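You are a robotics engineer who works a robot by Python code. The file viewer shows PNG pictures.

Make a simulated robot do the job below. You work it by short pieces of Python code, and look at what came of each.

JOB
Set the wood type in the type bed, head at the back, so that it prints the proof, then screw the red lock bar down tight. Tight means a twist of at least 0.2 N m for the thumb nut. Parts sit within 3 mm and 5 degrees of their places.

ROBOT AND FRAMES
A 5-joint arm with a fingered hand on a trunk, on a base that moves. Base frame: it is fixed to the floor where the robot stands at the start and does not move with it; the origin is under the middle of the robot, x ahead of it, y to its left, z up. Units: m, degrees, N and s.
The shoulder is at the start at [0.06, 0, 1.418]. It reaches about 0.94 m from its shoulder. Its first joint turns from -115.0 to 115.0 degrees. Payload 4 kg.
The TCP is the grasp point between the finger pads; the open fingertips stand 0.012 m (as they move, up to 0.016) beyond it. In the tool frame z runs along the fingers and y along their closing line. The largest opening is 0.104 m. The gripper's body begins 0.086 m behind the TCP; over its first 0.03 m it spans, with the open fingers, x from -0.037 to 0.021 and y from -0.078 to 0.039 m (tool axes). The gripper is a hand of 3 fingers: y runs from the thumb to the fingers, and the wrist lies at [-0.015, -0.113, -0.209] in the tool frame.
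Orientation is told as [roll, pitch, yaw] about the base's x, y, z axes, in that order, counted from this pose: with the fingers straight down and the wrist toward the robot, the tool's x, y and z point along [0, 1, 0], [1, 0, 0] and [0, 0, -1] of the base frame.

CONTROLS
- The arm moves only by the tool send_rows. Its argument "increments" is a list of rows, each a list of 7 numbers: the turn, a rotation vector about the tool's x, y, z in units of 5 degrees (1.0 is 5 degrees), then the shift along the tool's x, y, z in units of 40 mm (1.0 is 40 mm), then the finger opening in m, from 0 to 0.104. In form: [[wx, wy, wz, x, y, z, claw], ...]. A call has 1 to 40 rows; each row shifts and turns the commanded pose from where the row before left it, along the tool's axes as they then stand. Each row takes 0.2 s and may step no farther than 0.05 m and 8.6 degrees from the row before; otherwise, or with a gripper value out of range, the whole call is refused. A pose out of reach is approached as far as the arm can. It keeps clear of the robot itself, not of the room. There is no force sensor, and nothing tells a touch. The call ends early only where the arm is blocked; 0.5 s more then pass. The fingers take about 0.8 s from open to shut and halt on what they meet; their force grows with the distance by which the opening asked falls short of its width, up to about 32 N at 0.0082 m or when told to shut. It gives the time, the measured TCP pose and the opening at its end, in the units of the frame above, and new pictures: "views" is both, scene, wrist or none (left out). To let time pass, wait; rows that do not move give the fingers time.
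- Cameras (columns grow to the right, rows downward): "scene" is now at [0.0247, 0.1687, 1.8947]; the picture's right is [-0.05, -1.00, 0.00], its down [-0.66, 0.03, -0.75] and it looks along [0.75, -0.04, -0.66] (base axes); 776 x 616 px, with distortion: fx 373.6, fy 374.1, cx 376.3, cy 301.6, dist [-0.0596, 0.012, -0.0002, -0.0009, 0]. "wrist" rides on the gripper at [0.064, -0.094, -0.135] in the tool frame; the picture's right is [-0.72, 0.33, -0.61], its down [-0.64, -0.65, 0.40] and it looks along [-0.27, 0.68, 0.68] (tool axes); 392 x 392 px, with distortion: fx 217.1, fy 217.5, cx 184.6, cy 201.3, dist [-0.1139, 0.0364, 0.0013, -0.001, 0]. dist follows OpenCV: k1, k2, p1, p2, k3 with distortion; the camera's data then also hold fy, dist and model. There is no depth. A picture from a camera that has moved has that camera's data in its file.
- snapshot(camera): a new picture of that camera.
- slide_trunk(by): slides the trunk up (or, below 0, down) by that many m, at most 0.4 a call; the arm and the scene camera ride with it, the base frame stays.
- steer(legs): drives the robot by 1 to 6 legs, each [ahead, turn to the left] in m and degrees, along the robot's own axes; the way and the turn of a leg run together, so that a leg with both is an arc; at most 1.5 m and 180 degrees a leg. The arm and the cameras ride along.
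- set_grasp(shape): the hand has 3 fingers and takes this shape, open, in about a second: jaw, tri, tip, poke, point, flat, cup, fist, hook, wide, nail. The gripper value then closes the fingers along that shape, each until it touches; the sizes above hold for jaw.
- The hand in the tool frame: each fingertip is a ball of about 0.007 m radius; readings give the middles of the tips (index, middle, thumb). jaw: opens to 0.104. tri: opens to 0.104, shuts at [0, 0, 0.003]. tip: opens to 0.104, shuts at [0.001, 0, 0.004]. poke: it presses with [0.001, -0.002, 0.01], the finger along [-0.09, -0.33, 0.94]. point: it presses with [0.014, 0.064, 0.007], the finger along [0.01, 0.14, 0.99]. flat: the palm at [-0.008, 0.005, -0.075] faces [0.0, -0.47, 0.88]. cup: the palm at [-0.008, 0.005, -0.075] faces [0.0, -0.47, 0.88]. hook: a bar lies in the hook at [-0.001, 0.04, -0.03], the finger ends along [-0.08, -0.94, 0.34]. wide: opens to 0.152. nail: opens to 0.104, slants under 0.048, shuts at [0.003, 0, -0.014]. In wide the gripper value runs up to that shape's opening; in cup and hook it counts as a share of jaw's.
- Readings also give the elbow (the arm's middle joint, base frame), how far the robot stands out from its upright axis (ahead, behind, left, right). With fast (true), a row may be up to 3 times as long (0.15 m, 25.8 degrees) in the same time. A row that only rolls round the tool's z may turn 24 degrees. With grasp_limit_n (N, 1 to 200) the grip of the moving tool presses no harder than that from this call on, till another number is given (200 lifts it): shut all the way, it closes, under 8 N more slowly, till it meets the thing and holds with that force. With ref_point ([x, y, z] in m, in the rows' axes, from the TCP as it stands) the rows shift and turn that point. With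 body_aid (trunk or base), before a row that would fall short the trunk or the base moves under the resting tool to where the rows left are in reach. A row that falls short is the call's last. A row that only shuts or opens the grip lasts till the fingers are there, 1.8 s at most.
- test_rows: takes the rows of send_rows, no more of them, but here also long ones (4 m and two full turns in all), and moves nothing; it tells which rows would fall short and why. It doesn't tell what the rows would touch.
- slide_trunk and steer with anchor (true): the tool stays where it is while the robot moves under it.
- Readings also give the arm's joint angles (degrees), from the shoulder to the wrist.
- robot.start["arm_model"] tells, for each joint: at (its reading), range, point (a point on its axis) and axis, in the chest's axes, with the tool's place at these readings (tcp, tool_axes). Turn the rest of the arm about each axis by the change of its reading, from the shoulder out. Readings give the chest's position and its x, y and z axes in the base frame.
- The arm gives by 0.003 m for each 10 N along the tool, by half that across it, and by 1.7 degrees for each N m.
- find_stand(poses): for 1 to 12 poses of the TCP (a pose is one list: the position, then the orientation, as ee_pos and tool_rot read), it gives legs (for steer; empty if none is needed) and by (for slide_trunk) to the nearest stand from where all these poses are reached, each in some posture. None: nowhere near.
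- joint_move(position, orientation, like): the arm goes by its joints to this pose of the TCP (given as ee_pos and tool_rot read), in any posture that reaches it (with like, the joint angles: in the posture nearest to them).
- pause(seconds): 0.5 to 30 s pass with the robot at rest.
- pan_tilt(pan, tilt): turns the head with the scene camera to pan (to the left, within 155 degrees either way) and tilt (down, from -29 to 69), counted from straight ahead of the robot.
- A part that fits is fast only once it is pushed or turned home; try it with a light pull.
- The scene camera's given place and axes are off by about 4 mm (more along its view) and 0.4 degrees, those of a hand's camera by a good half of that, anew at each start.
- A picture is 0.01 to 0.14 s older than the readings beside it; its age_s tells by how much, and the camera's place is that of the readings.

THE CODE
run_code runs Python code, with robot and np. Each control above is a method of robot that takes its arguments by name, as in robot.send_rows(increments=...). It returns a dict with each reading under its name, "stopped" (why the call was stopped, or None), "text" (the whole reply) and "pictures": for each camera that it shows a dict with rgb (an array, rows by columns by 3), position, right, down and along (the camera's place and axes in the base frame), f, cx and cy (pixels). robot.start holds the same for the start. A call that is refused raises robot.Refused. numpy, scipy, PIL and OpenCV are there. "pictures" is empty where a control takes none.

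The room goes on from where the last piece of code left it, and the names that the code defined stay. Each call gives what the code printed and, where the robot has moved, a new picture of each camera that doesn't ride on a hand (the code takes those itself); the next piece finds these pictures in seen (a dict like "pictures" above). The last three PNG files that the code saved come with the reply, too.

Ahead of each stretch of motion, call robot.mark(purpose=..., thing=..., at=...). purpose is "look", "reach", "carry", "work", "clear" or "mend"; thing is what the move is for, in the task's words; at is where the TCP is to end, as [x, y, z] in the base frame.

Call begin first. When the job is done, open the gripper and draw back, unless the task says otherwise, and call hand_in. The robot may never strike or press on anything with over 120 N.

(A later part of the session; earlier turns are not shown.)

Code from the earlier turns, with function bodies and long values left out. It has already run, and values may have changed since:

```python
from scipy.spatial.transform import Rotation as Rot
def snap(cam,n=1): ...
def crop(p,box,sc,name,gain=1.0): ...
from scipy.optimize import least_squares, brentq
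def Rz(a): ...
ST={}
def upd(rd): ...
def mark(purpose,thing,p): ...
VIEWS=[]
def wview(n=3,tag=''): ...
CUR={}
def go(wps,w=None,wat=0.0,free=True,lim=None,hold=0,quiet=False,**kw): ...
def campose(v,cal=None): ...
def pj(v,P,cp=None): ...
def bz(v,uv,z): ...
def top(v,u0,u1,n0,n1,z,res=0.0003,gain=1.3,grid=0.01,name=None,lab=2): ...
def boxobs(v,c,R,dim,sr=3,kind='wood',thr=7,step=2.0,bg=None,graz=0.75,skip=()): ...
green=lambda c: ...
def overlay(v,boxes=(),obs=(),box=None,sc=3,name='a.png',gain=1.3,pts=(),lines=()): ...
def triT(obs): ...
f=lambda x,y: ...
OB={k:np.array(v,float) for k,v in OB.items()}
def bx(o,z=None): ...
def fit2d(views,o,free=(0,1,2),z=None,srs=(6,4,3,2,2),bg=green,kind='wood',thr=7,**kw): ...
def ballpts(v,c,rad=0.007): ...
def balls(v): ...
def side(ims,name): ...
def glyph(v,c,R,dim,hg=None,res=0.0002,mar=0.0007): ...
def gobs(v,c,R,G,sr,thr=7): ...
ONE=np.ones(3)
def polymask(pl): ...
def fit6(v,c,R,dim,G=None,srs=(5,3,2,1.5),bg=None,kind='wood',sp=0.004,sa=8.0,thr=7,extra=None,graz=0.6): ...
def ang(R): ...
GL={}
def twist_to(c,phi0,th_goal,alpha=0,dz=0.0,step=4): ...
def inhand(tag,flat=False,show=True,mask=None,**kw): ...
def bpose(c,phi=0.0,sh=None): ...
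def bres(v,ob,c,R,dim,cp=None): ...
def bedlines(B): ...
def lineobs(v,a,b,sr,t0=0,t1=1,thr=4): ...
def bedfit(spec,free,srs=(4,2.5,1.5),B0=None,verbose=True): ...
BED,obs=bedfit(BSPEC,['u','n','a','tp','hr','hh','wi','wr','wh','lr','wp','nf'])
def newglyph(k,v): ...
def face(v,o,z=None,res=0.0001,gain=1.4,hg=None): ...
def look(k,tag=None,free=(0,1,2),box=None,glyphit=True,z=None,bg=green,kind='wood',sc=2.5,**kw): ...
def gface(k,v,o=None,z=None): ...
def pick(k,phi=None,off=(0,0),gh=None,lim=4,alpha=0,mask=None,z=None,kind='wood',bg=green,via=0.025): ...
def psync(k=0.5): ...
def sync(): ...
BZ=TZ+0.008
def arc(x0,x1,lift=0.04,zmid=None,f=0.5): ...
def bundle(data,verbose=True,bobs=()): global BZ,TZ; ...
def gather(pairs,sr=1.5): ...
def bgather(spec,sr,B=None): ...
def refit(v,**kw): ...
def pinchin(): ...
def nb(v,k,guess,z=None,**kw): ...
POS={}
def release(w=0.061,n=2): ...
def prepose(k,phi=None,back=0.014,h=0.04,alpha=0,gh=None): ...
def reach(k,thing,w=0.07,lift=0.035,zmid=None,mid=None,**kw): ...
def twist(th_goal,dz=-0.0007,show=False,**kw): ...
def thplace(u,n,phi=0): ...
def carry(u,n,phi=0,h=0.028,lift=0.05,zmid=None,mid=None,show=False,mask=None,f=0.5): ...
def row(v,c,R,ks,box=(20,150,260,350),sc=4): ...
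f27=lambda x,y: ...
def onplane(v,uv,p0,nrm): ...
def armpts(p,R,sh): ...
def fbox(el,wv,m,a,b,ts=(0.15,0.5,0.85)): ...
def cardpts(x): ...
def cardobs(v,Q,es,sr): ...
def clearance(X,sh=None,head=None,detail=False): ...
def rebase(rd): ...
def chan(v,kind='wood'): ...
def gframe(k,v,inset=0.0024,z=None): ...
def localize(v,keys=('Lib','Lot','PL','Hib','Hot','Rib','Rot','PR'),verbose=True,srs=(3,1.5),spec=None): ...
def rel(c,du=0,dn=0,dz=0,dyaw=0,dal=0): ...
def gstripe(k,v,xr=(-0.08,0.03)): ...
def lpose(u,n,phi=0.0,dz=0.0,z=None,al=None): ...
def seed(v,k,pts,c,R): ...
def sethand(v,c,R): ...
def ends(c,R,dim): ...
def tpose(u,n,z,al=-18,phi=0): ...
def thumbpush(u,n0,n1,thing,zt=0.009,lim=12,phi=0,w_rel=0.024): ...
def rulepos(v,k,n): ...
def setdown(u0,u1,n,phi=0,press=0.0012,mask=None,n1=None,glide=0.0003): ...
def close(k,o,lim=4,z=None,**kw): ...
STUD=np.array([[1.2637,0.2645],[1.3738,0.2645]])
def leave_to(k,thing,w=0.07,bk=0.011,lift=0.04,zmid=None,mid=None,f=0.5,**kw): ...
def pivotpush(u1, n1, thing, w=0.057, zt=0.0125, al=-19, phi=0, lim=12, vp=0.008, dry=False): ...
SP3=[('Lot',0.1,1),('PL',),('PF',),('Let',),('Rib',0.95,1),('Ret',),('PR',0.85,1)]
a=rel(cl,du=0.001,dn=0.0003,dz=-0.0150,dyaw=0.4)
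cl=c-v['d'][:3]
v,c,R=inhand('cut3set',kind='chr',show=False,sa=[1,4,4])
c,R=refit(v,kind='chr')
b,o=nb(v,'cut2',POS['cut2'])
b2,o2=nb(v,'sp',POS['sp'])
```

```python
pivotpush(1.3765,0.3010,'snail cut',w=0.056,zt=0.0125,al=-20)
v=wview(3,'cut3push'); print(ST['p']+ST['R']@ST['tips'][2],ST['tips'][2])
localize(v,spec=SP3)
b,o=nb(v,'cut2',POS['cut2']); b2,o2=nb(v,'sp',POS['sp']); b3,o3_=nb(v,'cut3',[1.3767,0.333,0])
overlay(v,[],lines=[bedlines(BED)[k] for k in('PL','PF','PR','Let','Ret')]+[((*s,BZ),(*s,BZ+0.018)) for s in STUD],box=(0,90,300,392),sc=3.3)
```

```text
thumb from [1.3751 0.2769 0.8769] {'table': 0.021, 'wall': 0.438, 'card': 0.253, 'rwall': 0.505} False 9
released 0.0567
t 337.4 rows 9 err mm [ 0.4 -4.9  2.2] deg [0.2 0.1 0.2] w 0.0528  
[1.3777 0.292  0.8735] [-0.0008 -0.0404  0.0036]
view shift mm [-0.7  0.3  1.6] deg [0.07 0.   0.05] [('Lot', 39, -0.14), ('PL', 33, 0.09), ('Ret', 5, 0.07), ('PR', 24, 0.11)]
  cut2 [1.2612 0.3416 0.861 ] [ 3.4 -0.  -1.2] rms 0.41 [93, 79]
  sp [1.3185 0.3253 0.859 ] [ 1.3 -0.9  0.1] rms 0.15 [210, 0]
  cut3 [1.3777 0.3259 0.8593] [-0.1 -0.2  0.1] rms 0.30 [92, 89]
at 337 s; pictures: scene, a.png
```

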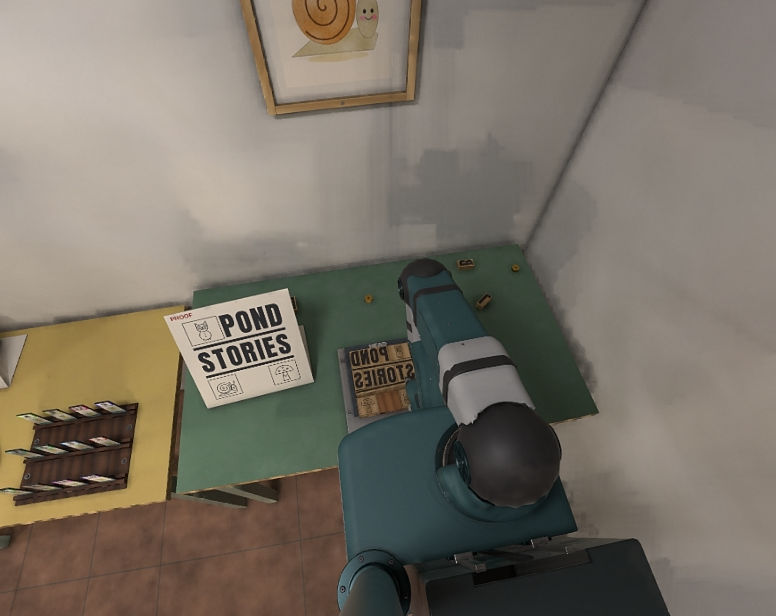

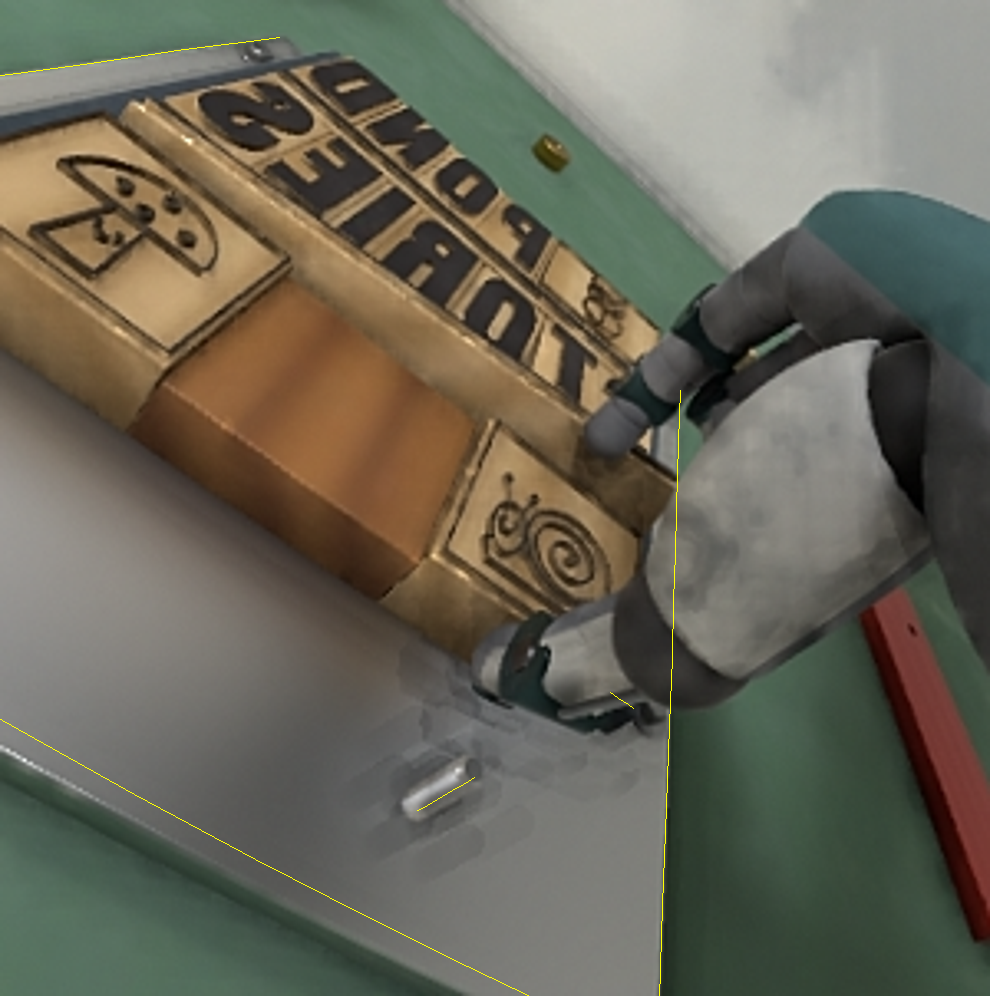

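```python
print(ST['rd']['text'])
print([ST['p']+ST['R']@ST['tips'][i] for i in (0,1,2)])
overlay(v,[],box=(0,90,240,300),sc=5,name='a.png',gain=1.5)
S2=snap('scene',6); crop(S2,(330,330,440,430),9,'b.png',1.5)
```

```text
time_s: 337.4
ee_pos: [1.3172, -0.5191, 0.8908]
tool_rot: [1.0, -20.2, 54.9]
width: 0.0528
shape: tip
fingertips: [[0.0002, 0.0266, 0.004], [-0.0089, -0.0027, -0.0572], [-0.0008, -0.0404, 0.0036]]
joint angles: [-2.7, 103.6, 0.0, 127.1, 0.0, -107.7, 1.1]
elbow: [1.3709, -0.4658, 1.3024]
joints allow a turn about the tool's z of: [0.0, 0.0]
trunk travel left (down, up): [-0.931, 0.059]
robot x, y, heading: [1.1565, -0.7821, 53.5]
stands out: [0.45, 0.286, 0.326, 0.326]
chest position: [1.1527, -0.7826, 1.4174]
chest axes: [[0.5993, 0.8005, 0.0022], [-0.8005, 0.5993, 0.0001], [-0.0012, -0.0018, 1.0]]
head pan, tilt: [-8.1, 58.0]
[array([1.3769, 0.355 , 0.8962]), array([1.3869, 0.3064, 0.9434]), array([1.3777, 0.292 , 0.8735])]
at 337 s; pictures: a.png, b.png
```

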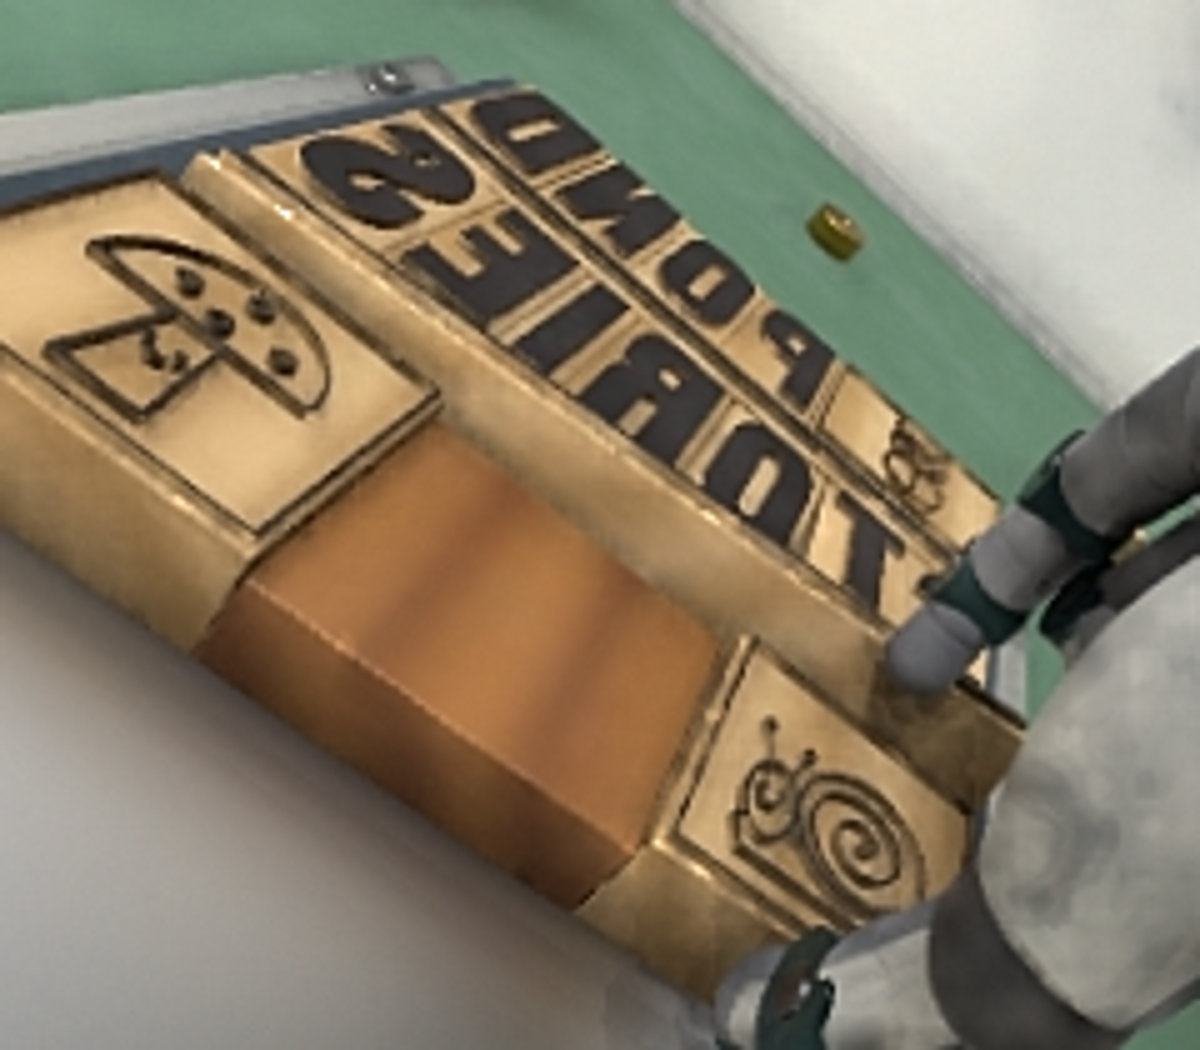

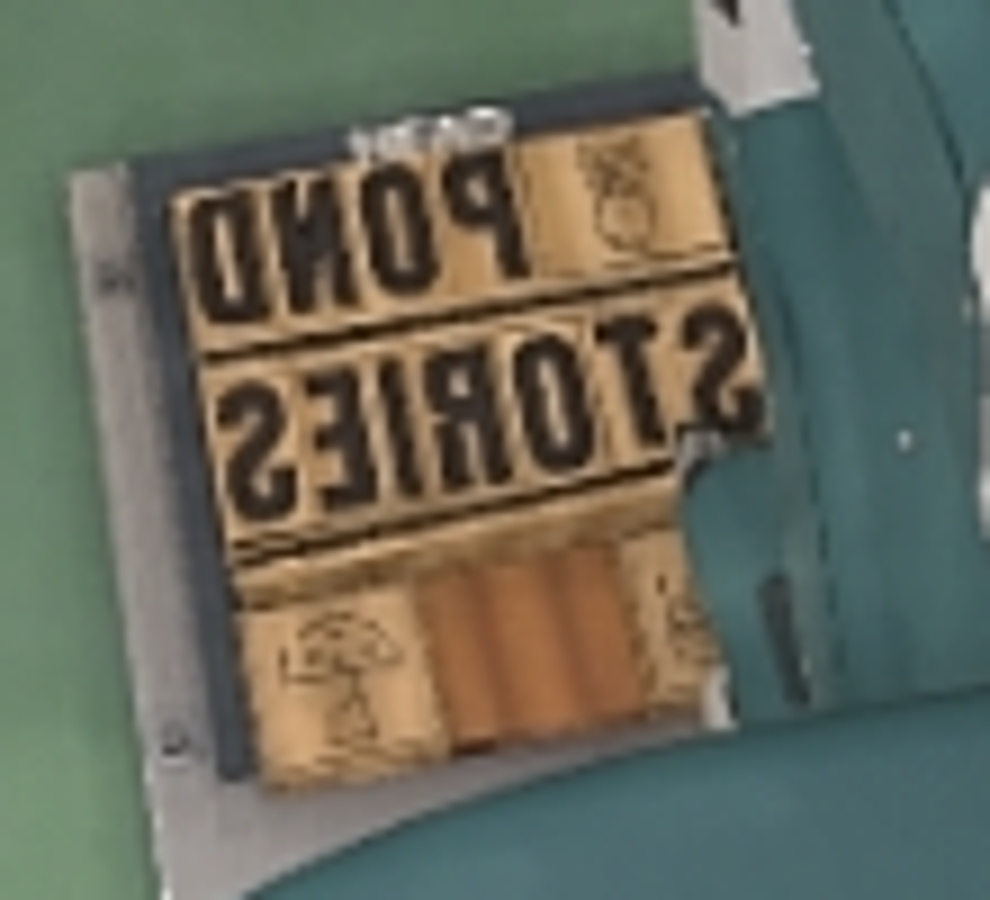

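```python
localize(v,spec=[('Lot',0.0,0.6),('PL',),('Ret',),('PR',0.85,1)])
cp=campose(v); print(cp[0])
S2['d']=None
def f5(x,y): return (x/5-0.5,90+y/5-0.5)
for nm,p in dict(Ltopnear=f5(205,152),mid=f5(710,515),stripeL=f5(232,155),stripeM=f5(640,450),stripeR=f5(1020,722)).items():
    print(nm,[bz(v,[p],z)[0].round(4).tolist() for z in (0.881,0.887,0.893,0.899)])
# scene: row-2/rule stripe
def s9(x,y): return (330+x/9-0.5,330+y/9-0.5)
for nm,p in dict(stripeL=s9(237,562),stripeR=s9(675,466),rule1L=s9(200,358),rule1R=s9(732,266),mushNL=s9(262,793),mushFL=s9(243,612)).items():
    print(nm,[bz(S2,[p],z)[0].round(4).tolist() for z in (0.8838,0.89,0.899)])
for nm,p in dict(mushNB=f5(195,652),spNB=f5(578,908),snailNB=f5(712,1000)).items(): print(nm,bz(v,[p],BZ)[0].round(4))
for nm,p in dict(spNT=f5(240,582),spNT2=f5(638,852),spFT=f5(440,425),spFT2=f5(725,642)).items(): print(nm,bz(v,[p],BZ+0.0175)[0].round(4))
top(v,1.22,1.42,0.28,0.50,BZ+0.0228,res=0.0002,name='a.png',gain=1.5)
```

```text
view shift mm [-0.6  0.3  1.6] deg [0.08 0.01 0.06] [('Lot', 28, -0.2), ('PL', 33, 0.05), ('Ret', 5, 0.09), ('PR', 24, 0.1)]
[1.3152 0.1954 0.987 ]
Ltopnear [[1.2312, 0.361, 0.881], [1.2359, 0.3516, 0.887], [1.2407, 0.3422, 0.893], [1.2455, 0.3328, 0.899]]
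mid [[1.3335, 0.3754, 0.881], [1.3325, 0.3652, 0.887], [1.3315, 0.355, 0.893], [1.3304, 0.3448, 0.899]]
stripeL [[1.2329, 0.3655, 0.881], [1.2376, 0.3559, 0.887], [1.2422, 0.3463, 0.893], [1.2469, 0.3366, 0.899]]
stripeM [[1.3158, 0.3774, 0.881], [1.3158, 0.3671, 0.887], [1.3157, 0.3568, 0.893], [1.3157, 0.3465, 0.899]]
stripeR [[1.4164, 0.3918, 0.881], [1.4107, 0.3807, 0.887], [1.4049, 0.3695, 0.893], [1.3992, 0.3584, 0.899]]
stripeL [[1.233, 0.3661, 0.8838], [1.233, 0.364, 0.89], [1.2329, 0.3609, 0.899]]
stripeR [[1.3698, 0.3728, 0.8838], [1.3689, 0.3707, 0.89], [1.3677, 0.3676, 0.899]]
rule1L [[1.2311, 0.433, 0.8838], [1.2311, 0.4305, 0.89], [1.2311, 0.4268, 0.899]]
rule1R [[1.4016, 0.4345, 0.8838], [1.4005, 0.4319, 0.89], [1.3989, 0.4283, 0.899]]
mushNL [[1.2301, 0.296, 0.8838], [1.2301, 0.2943, 0.89], [1.2301, 0.2919, 0.899]]
mushFL [[1.2325, 0.3505, 0.8838], [1.2325, 0.3485, 0.89], [1.2325, 0.3456, 0.899]]
mushNB [1.2886 0.2982 0.861 ]
spNB [1.35   0.3003 0.861 ]
snailNB [1.3746 0.3    0.861 ]
spNT [1.2893 0.296  0.8785]
spNT2 [1.3492 0.2989 0.8785]
spFT [1.2891 0.347  0.8785]
spFT2 [1.3477 0.3495 0.8785]
at 337 s; pictures: a.png
```

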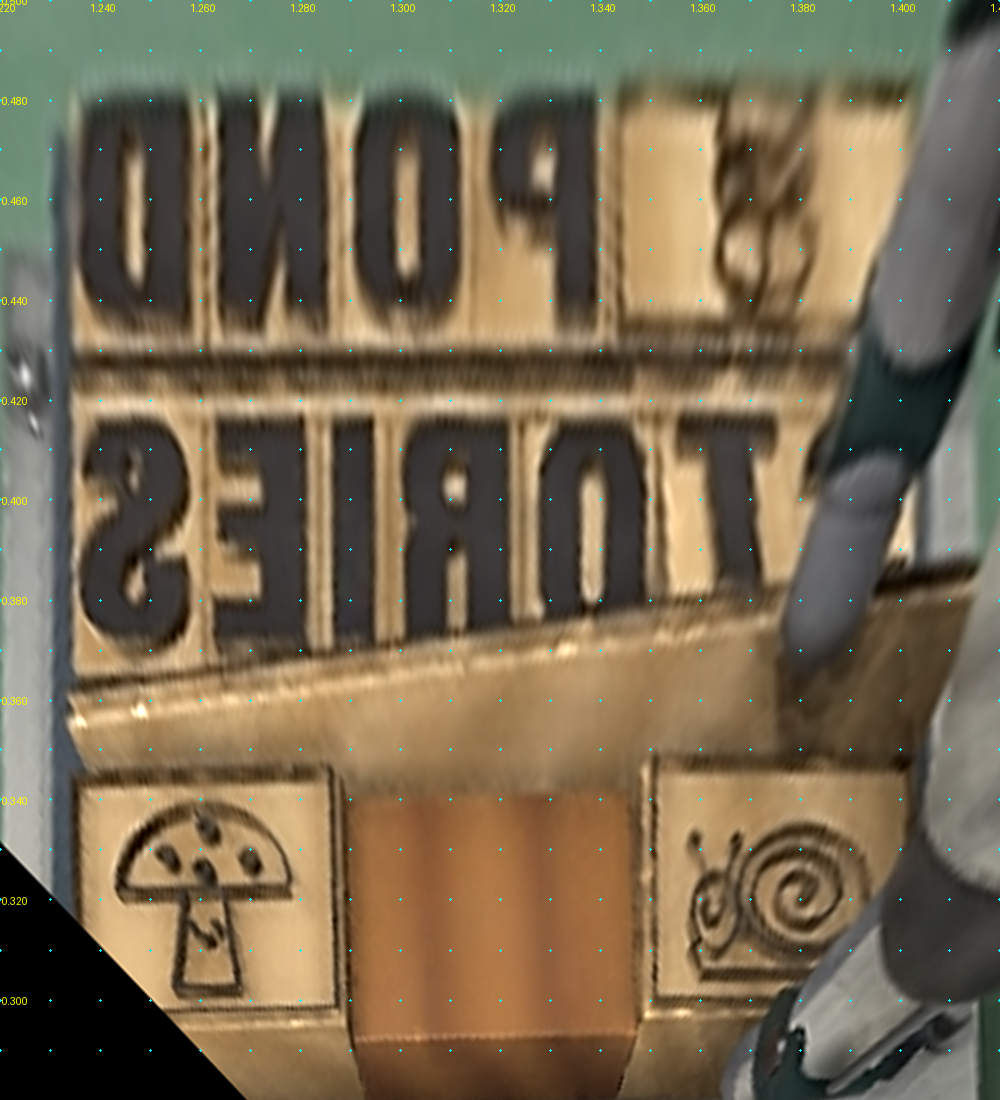

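```python
b=CUR['X'].copy(); b[1]-=0.016
mark('mend','rule under the second row',b)
go([b],v=0.004,free=False)
v=wview(3,'mend1'); print([ST['p']+ST['R']@ST['tips'][i] for i in (0,2)],ST['tips'])
localize(v,spec=[('Lot',0.0,0.6),('PL',),('Ret',),('PR',0.85,1)])
overlay(v,[],box=(0,80,260,320),sc=4.2,name='a.png',gain=1.5)
top(v,1.22,1.42,0.28,0.50,BZ+0.0228,res=0.00025,name='b.png',gain=1.5)
```

```text
t 339.3 rows 7 err mm [0.2 3.3 0.2] deg [ 0.2 -0.  -0. ] w 0.0679  
[array([1.3783, 0.3612, 0.8988]), array([1.3777, 0.2836, 0.8721])] [[-0.0013  0.0413  0.0045]
 [-0.0086 -0.0028 -0.0548]
 [-0.0009 -0.0408  0.0028]]
view shift mm [-0.1  0.   1.8] deg [ 0.09 -0.01  0.05] [('Lot', 23, -0.14), ('PL', 31, 0.02), ('PR', 30, 0.09)]
at 340 s; pictures: scene, a.png, b.png
```

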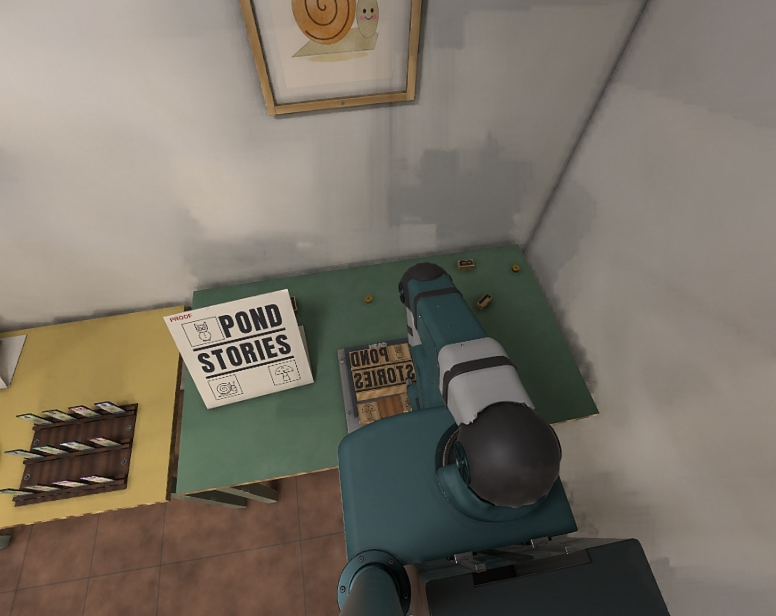

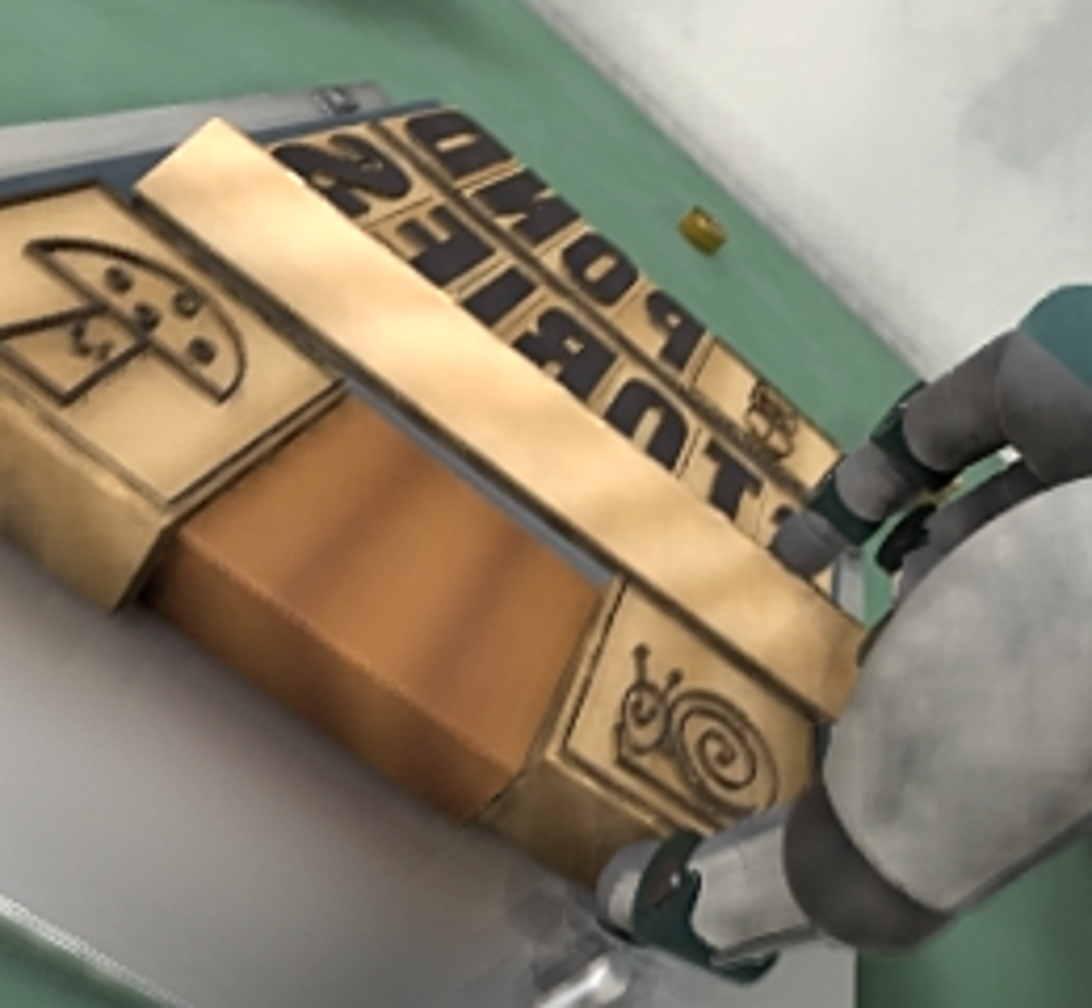

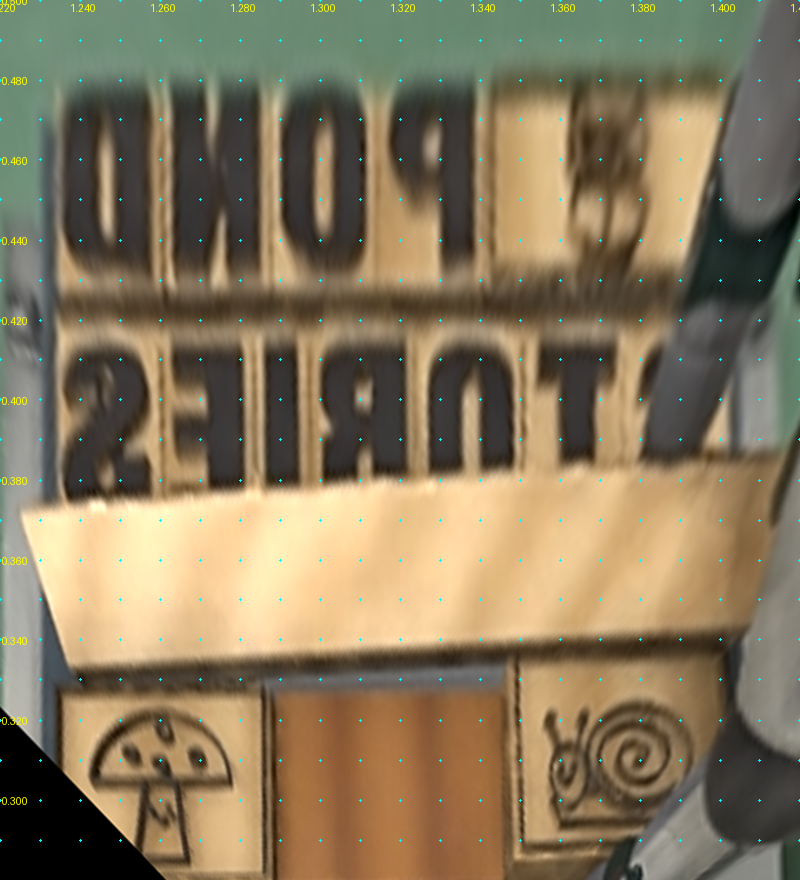

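```python
print(ST['rd']['text'])
S3=snap('scene',8); crop(S3,(330,330,440,440),9,'b.png',1.5)
overlay(v,[],lines=balls(v),box=(110,170,240,300),sc=8,name='a.png',gain=1.5)
overlay(v,[],box=(0,95,130,225),sc=8,name='c.png',gain=1.5)
```

```text
time_s: 339.3
ee_pos: [1.3126, -0.5254, 0.8888]
tool_rot: [0.9, -20.2, 54.9]
width: 0.0679
shape: tip
fingertips: [[-0.0013, 0.0413, 0.0045], [-0.0086, -0.0028, -0.0548], [-0.0009, -0.0408, 0.0028]]
joint angles: [-2.6, 105.1, 0.0, 127.0, 0.0, -109.2, 1.1]
elbow: [1.3697, -0.4694, 1.2933]
joints allow a turn about the tool's z of: [0.0, 0.0]
trunk travel left (down, up): [-0.931, 0.059]
robot x, y, heading: [1.1567, -0.7819, 53.5]
stands out: [0.45, 0.286, 0.326, 0.326]
chest position: [1.1546, -0.7807, 1.418]
chest axes: [[0.5993, 0.8005, -0.0001], [-0.8005, 0.5993, 0.0], [0.0001, 0.0001, 1.0]]
head pan, tilt: [-8.1, 58.0]
at 342 s; pictures: b.png, a.png, c.png
```

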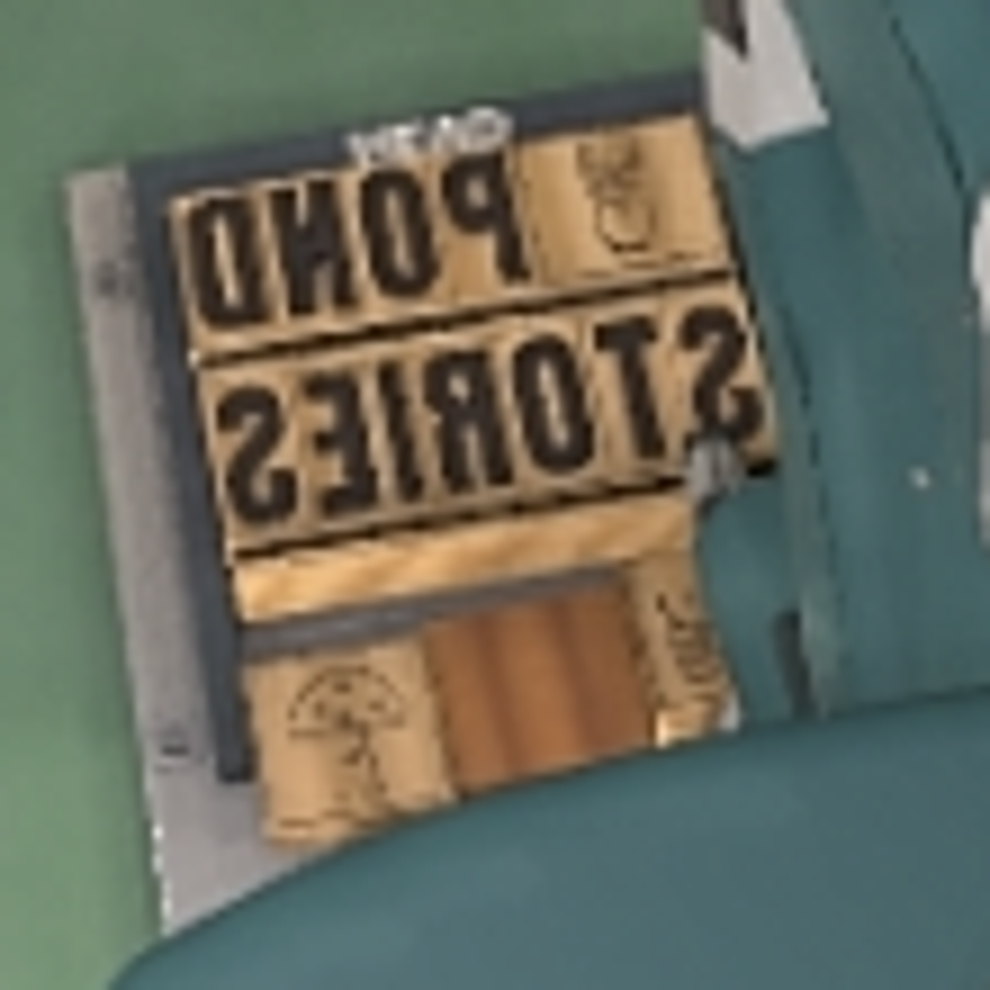

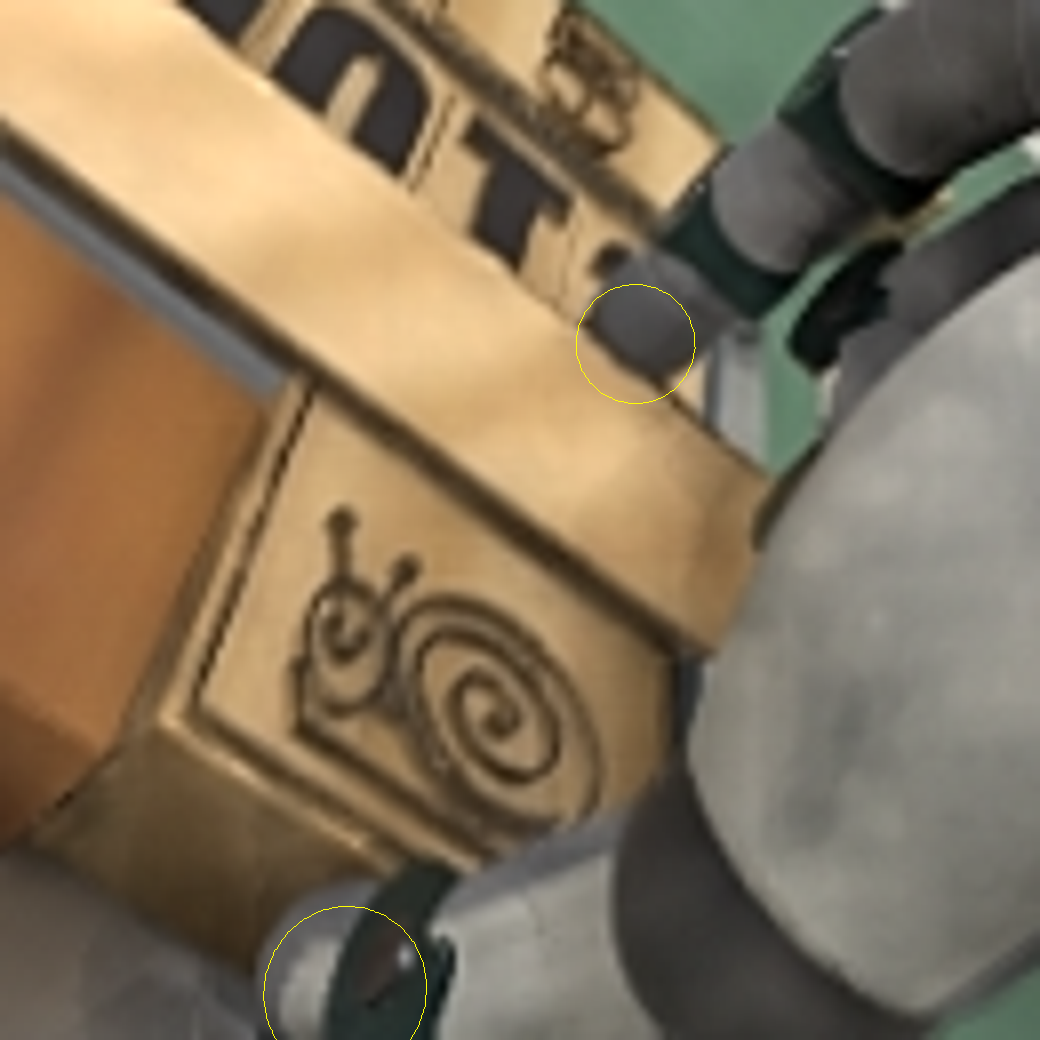

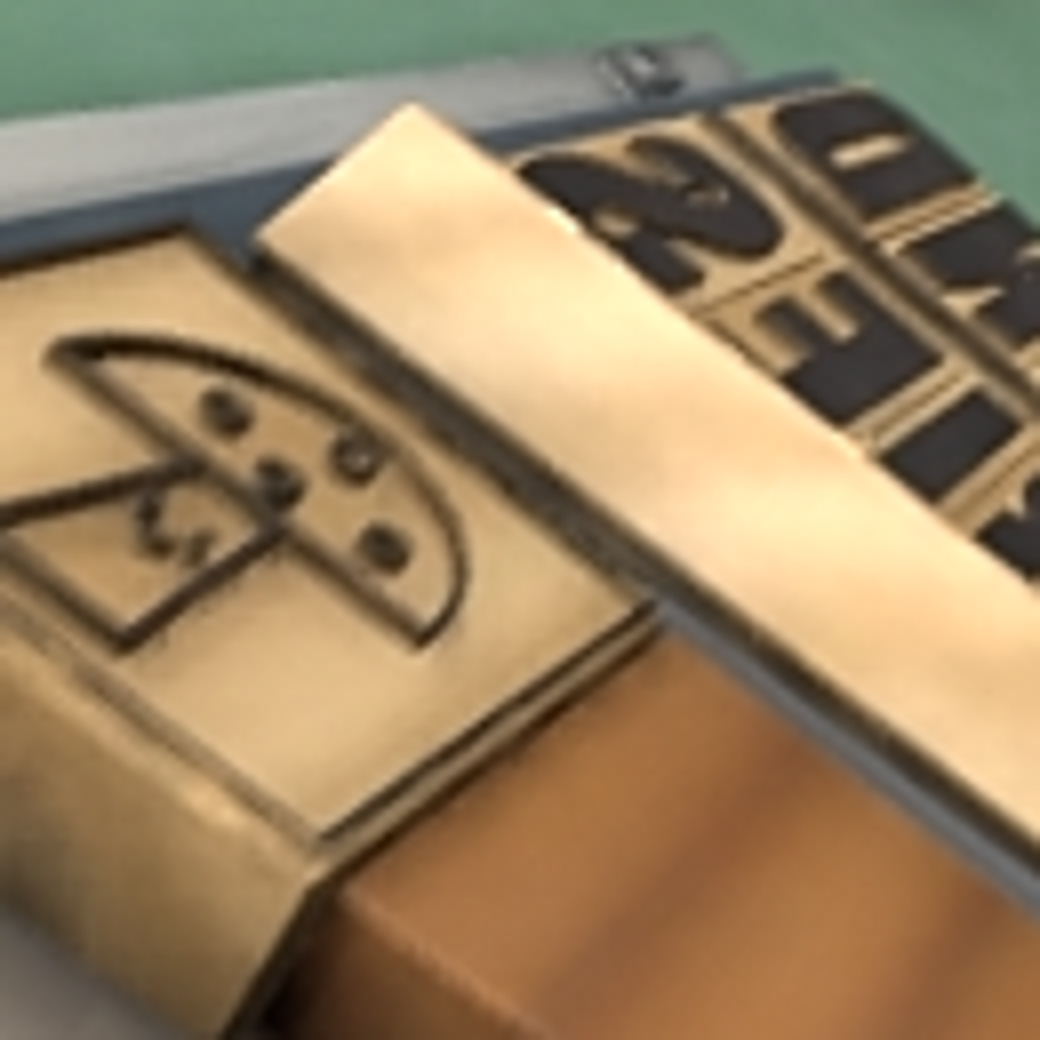

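```python
v1=v; v2=wview(3,'mend2')
# reference glyph points of rows 1 and 2 from the steep view
vr=byt2=[x for x in VIEWS if x['tag']=='cut3hover'][0]
REFP={}
for k,g in dict(D=[1.2462,0.4605,180],N=[1.2735,0.4605,0],O1=[1.301,0.4605,0],P=[1.328,0.4605,0],S2=[1.2462,0.3965,0],E=[1.2714,0.3965,0],I=[1.2905,0.3965,0],R=[1.311,0.3965,0],O2=[1.338,0.3965,0],T=[1.364,0.3965,0]).items():
    o=OB[k].copy();o[:3]=g; c,R,_=bx(o,BZ)
    c,R,obs,e,sd=fit6(vr,c,R,np.array([1e-4,1e-4,1e-4]),G=GL[k],kind='chr',sp=[0.004,0.004,0.0001],sa=[0.05,0.05,2],srs=(3,2,1.5)); REFP[k]=(c,R); print(k,c,ang(R)[0].round(1),round(e,2))
def locg(v,keys=('D','N','O1','P','E','I','R','O2','T','S2'),spec=(('PL',),('Lot',0,0.5)),srs=(2.5,1.5),pri=(1.5,1.5,1.2,.1,.1,.1)):
    v['d']=np.zeros(6); Ls=bedlines(BED)
    for sr in srs:
        og=[(k,gobs(v,*REFP[k],GL[k],sr)) for k in keys]; og=[o for o in og if len(o[1])]
        ol=[(k,lineobs(v,*Ls[k],sr,*rg)) for k,*rg in spec]; ol=[o for o in ol if len(o[1])>3]
        def fr(x):
            v['d']=np.r_[x[:3]/1e3,np.radians(x[3:])]
            e=np.concatenate([bres(v,ob,*REFP[k],ONE)/1.5 for k,ob in og]+[((pj(v,Ls[k][0]+ob[:,:1]*(Ls[k][1]-Ls[k][0]))-ob[:,3:5])*ob[:,5:7]).sum(1) for k,ob in ol])
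            return np.r_[np.sign(e)*np.sqrt(np.log1p(e*e)),x/np.array(pri)]
        so=least_squares(fr,np.r_[v['d'][:3]*1e3,np.degrees(v['d'][3:])]); fr(so.x)
    print('view shift',so.x.round(2))
locg(v1); v2['d']=v1['d']
def f8(x,y,x0,y0): return (x0+x/8-0.5,y0+y/8-0.5)
pts=[((-1,-1,1),f8(410,100,0,95)),((-1,-1,0),f8(255,238,0,95)),((1,-1,0),f8(718,655,110,170))]
dim=OB['rule2'][3:6]
def pose(x): return np.array([1.319,0.343,0.882])+x[:3]/1e3, Rz(x[3])@Rot.from_euler('y',x[5],degrees=True).as_matrix()@Rot.from_euler('x',x[4],degrees=True).as_matrix()
Lp=np.array([p[0] for p in pts])*dim*[.5,.5,1]; uv=np.array([p[1] for p in pts])
edge=[(1,f8(180,0,110,170)),(1,f8(560,315,110,170)),(1,f8(770,480,110,170)),(1,f8(1035,590,0,95)),(0,f8(0,118,110,170)),(0,f8(330,372,110,170)),(0,f8(1035,835,0,95))]
def fr(x):
    c,R=pose(x); r=list((pj(v1,c+Lp@R.T)-uv).ravel()*[1,1,1,1,.3,.3])
    for h,p in edge:
        P=pj(v1,c+np.c_[np.linspace(-.09,.09,400),np.full(400,-dim[1]/2),np.full(400,h*dim[2])]@R.T); i=np.argmin(np.linalg.norm(P-p,axis=1)); i=min(i,398); t=P[i+1]-P[i]; t/=np.linalg.norm(t); r.append(np.cross(t,p-P[i]))
    return np.r_[r,x[0]/1.5]
so=least_squares(fr,[0,0,0,0,-50,0]); print(so.x.round(1),so.fun.round(1)); cR,RR=pose(so.x)
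for sx in(-1,0.69,1):
    print(sx,[(cR+RR@(dim*[sx*.5,sy*.5,sz])).round(4).tolist() for sy,sz in((-1,0),(1,0),(-1,1),(1,1))])
bs=[nb(v1,'cut2',[1.261,0.307,0])[0],nb(v1,'sp',[1.3185,0.314,0])[0],nb(v1,'cut3',[1.377,0.316,0])[0]]
overlay(v1,[(cR,RR,dim)]+bs,lines=balls(v1),box=(0,80,260,320),sc=4.2,name='a.png',gain=1.3)
overlay(v2,[(cR,RR,dim)],box=(0,80,260,320),sc=4.2,name='b.png',gain=1.3)
S3['d']=None; overlay(S3,[(cR,RR,dim)]+[(c,R,OB[k][3:6]) for k,(c,R) in REFP.items()],box=(330,330,440,440),sc=9,name='c.png')
```

```text
D [1.2464 0.459  0.8611] 179.9 0.48
N [1.2737 0.4592 0.8611] 0.1 0.23
O1 [1.3012 0.4602 0.8611] 0.4 0.23
P [1.3288 0.4608 0.861 ] -0.2 0.21
S2 [1.2463 0.3951 0.8611] -1.2 0.55
E [1.2712 0.3971 0.8611] -0.6 0.42
I [1.2907 0.3955 0.8611] -0.2 0.28
R [1.3109 0.3942 0.8611] 0.2 0.33
O2 [1.3387 0.3967 0.8611] 0.1 0.3
T [1.3642 0.3954 0.8611] -0.4 0.37
view shift [-0.3  -2.5   2.41  0.2  -0.12 -0.05]
[  0.1  -2.1  -2.3  -1.7 -44.2  -3.3] [ 0.2 -0.3  0.1 -0.1 -0.1  0.1 -1.1  0.4  0.3 -0.1 -0.1  0.2 -0.2  0.1]
-1 [[1.2334, 0.339, 0.8792], [1.2342, 0.3479, 0.8705], [1.233, 0.3534, 0.8939], [1.2337, 0.3623, 0.8853]]
0.69 [[1.3776, 0.3348, 0.8874], [1.3784, 0.3437, 0.8788], [1.3772, 0.3492, 0.9022], [1.3779, 0.358, 0.8935]]
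1 [[1.4041, 0.334, 0.889], [1.4048, 0.3429, 0.8803], [1.4036, 0.3484, 0.9037], [1.4044, 0.3573, 0.8951]]
  cut2 [1.2604 0.304  0.8606] [ 0.7 -0.2  0.1] rms 0.25 [106, 78]
  sp [1.3179 0.3089 0.86  ] [ 0.7 -1.   0.1] rms 0.15 [242, 0]
  cut3 [1.3769 0.3119 0.861 ] [ 1.5 -0.4 -0.3] rms 0.25 [79, 91]
at 342 s; pictures: a.png, b.png, c.png
```

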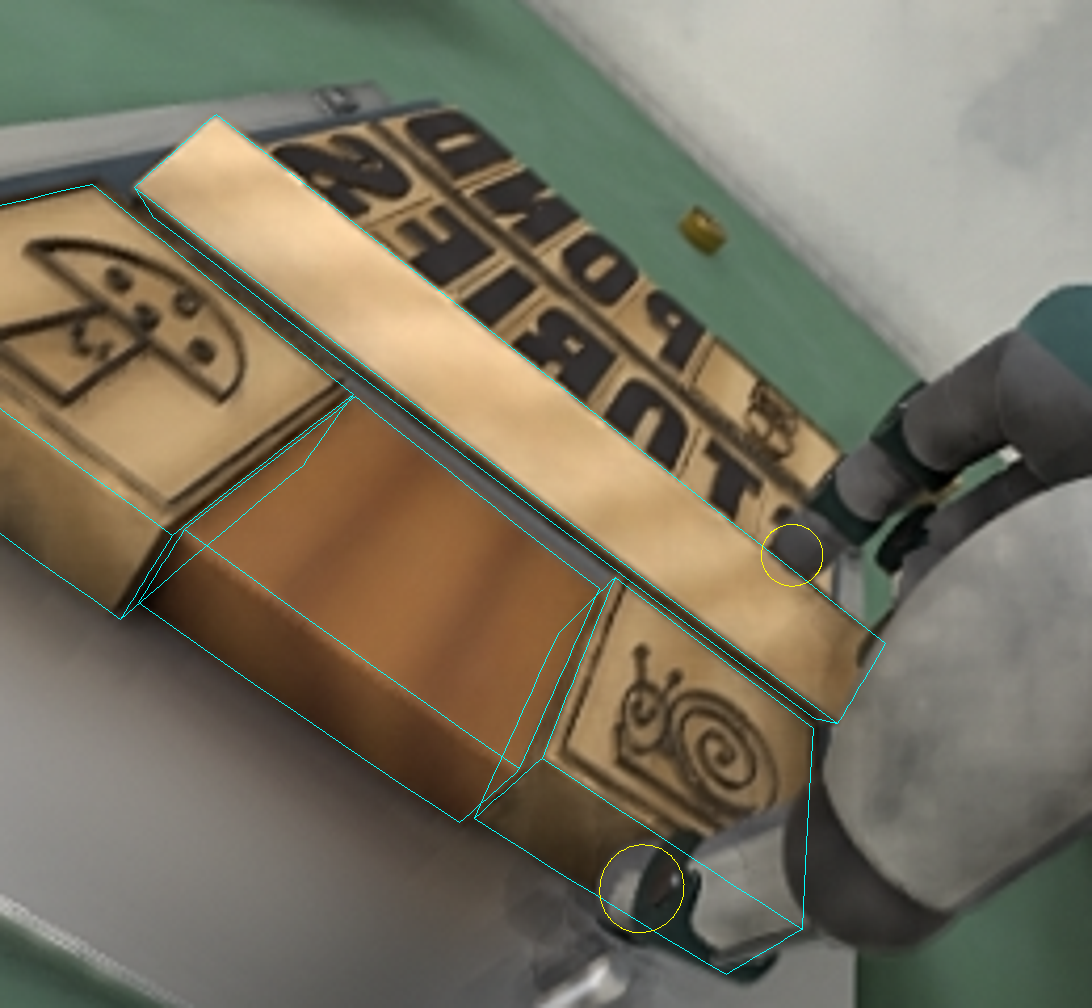

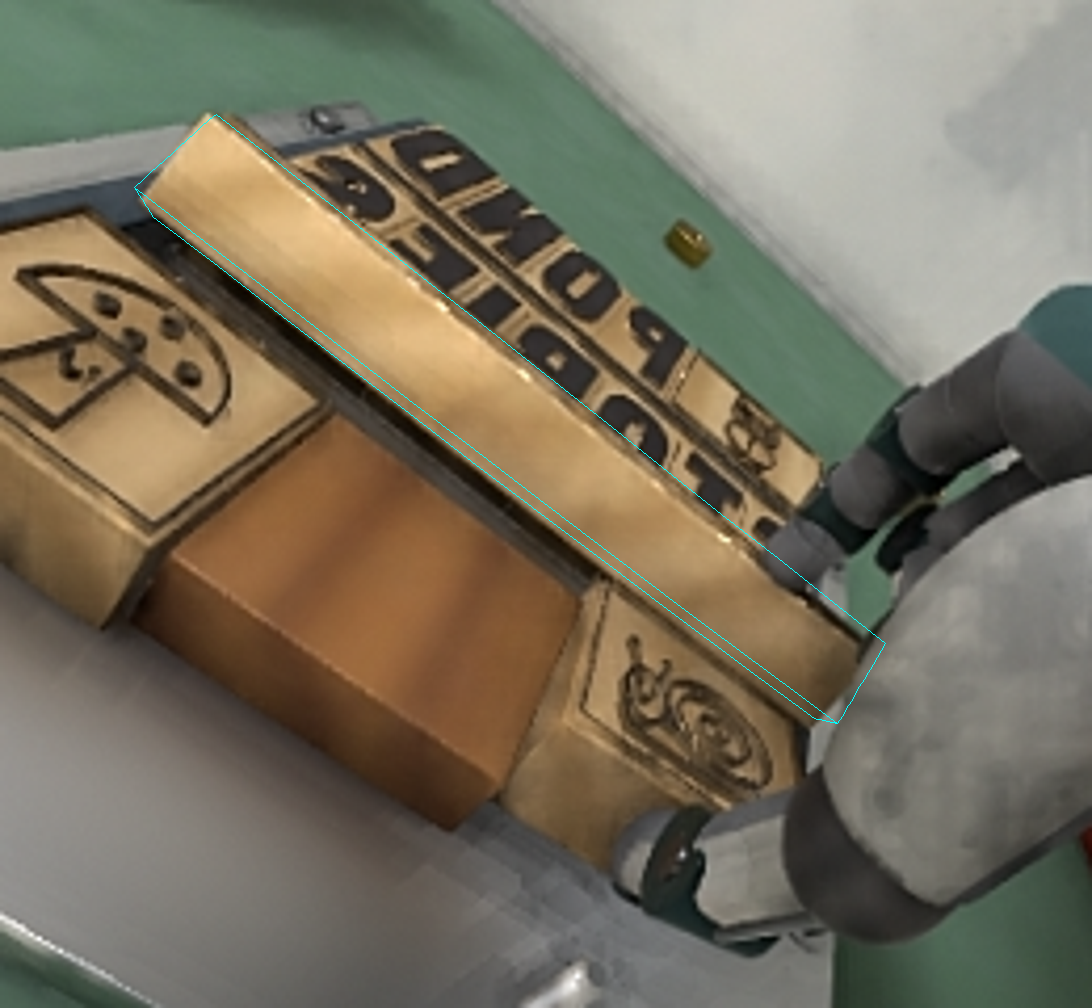

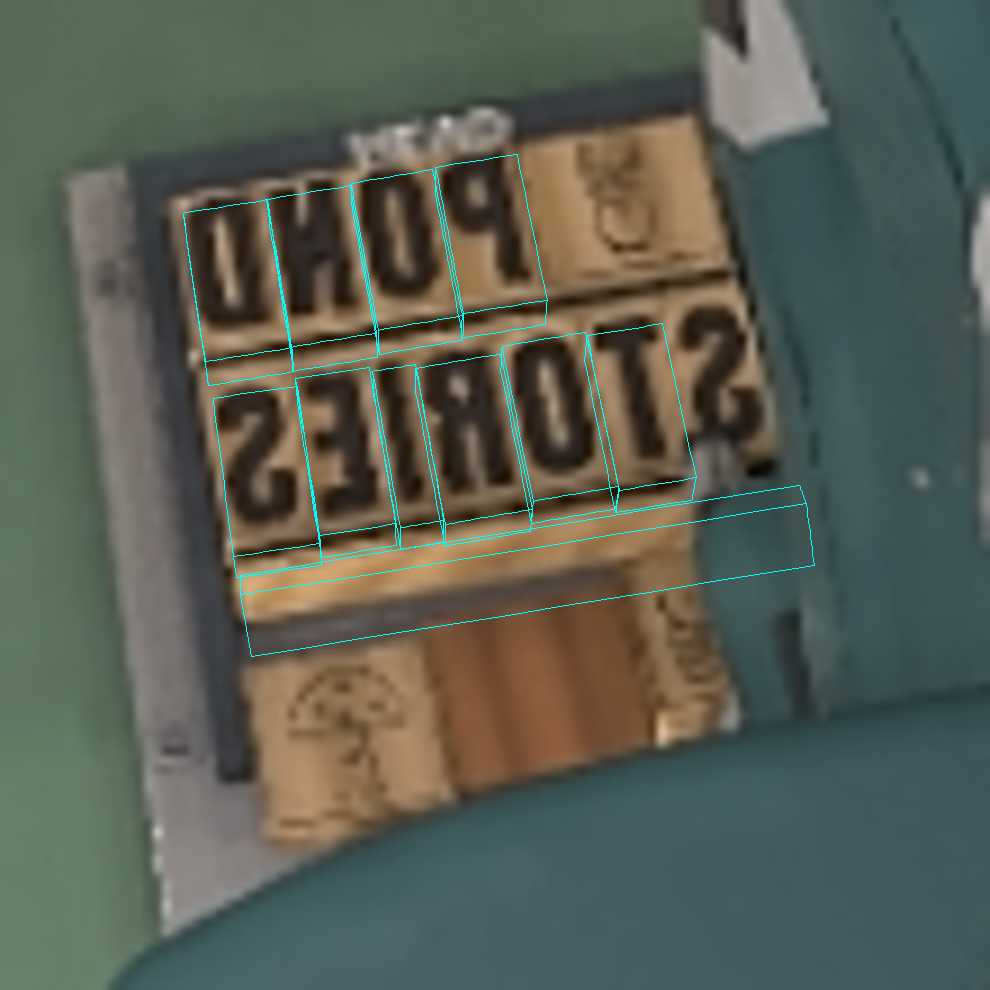

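```python
q=robot.snapshot(camera='wrist'); print(q['text'][:700])
if 'ee_pos' in q: upd(q)
v=wview(3,'mend3'); print([ST['p']+ST['R']@ST['tips'][i] for i in (0,2)],(ST['p']-CUR['p'])*1e3)
S4=snap('scene',8); crop(S4,(330,330,440,440),9,'b.png',1.5)
locg(v,pri=(2.5,2.5,2,.1,.1,.1))
overlay(v,[],lines=balls(v),box=(110,170,240,310),sc=7.5,name='a.png',gain=1.5)
overlay(v,[],box=(0,95,150,240),sc=7,name='c.png',gain=1.5)
```

```text
taken
[array([1.3783, 0.3612, 0.8988]), array([1.3777, 0.2836, 0.8721])] [0.1998 3.2832 0.1922]
view shift [-0.12 -3.97  2.29 -0.01 -0.08  0.03]
at 342 s; pictures: b.png, a.png, c.png
```

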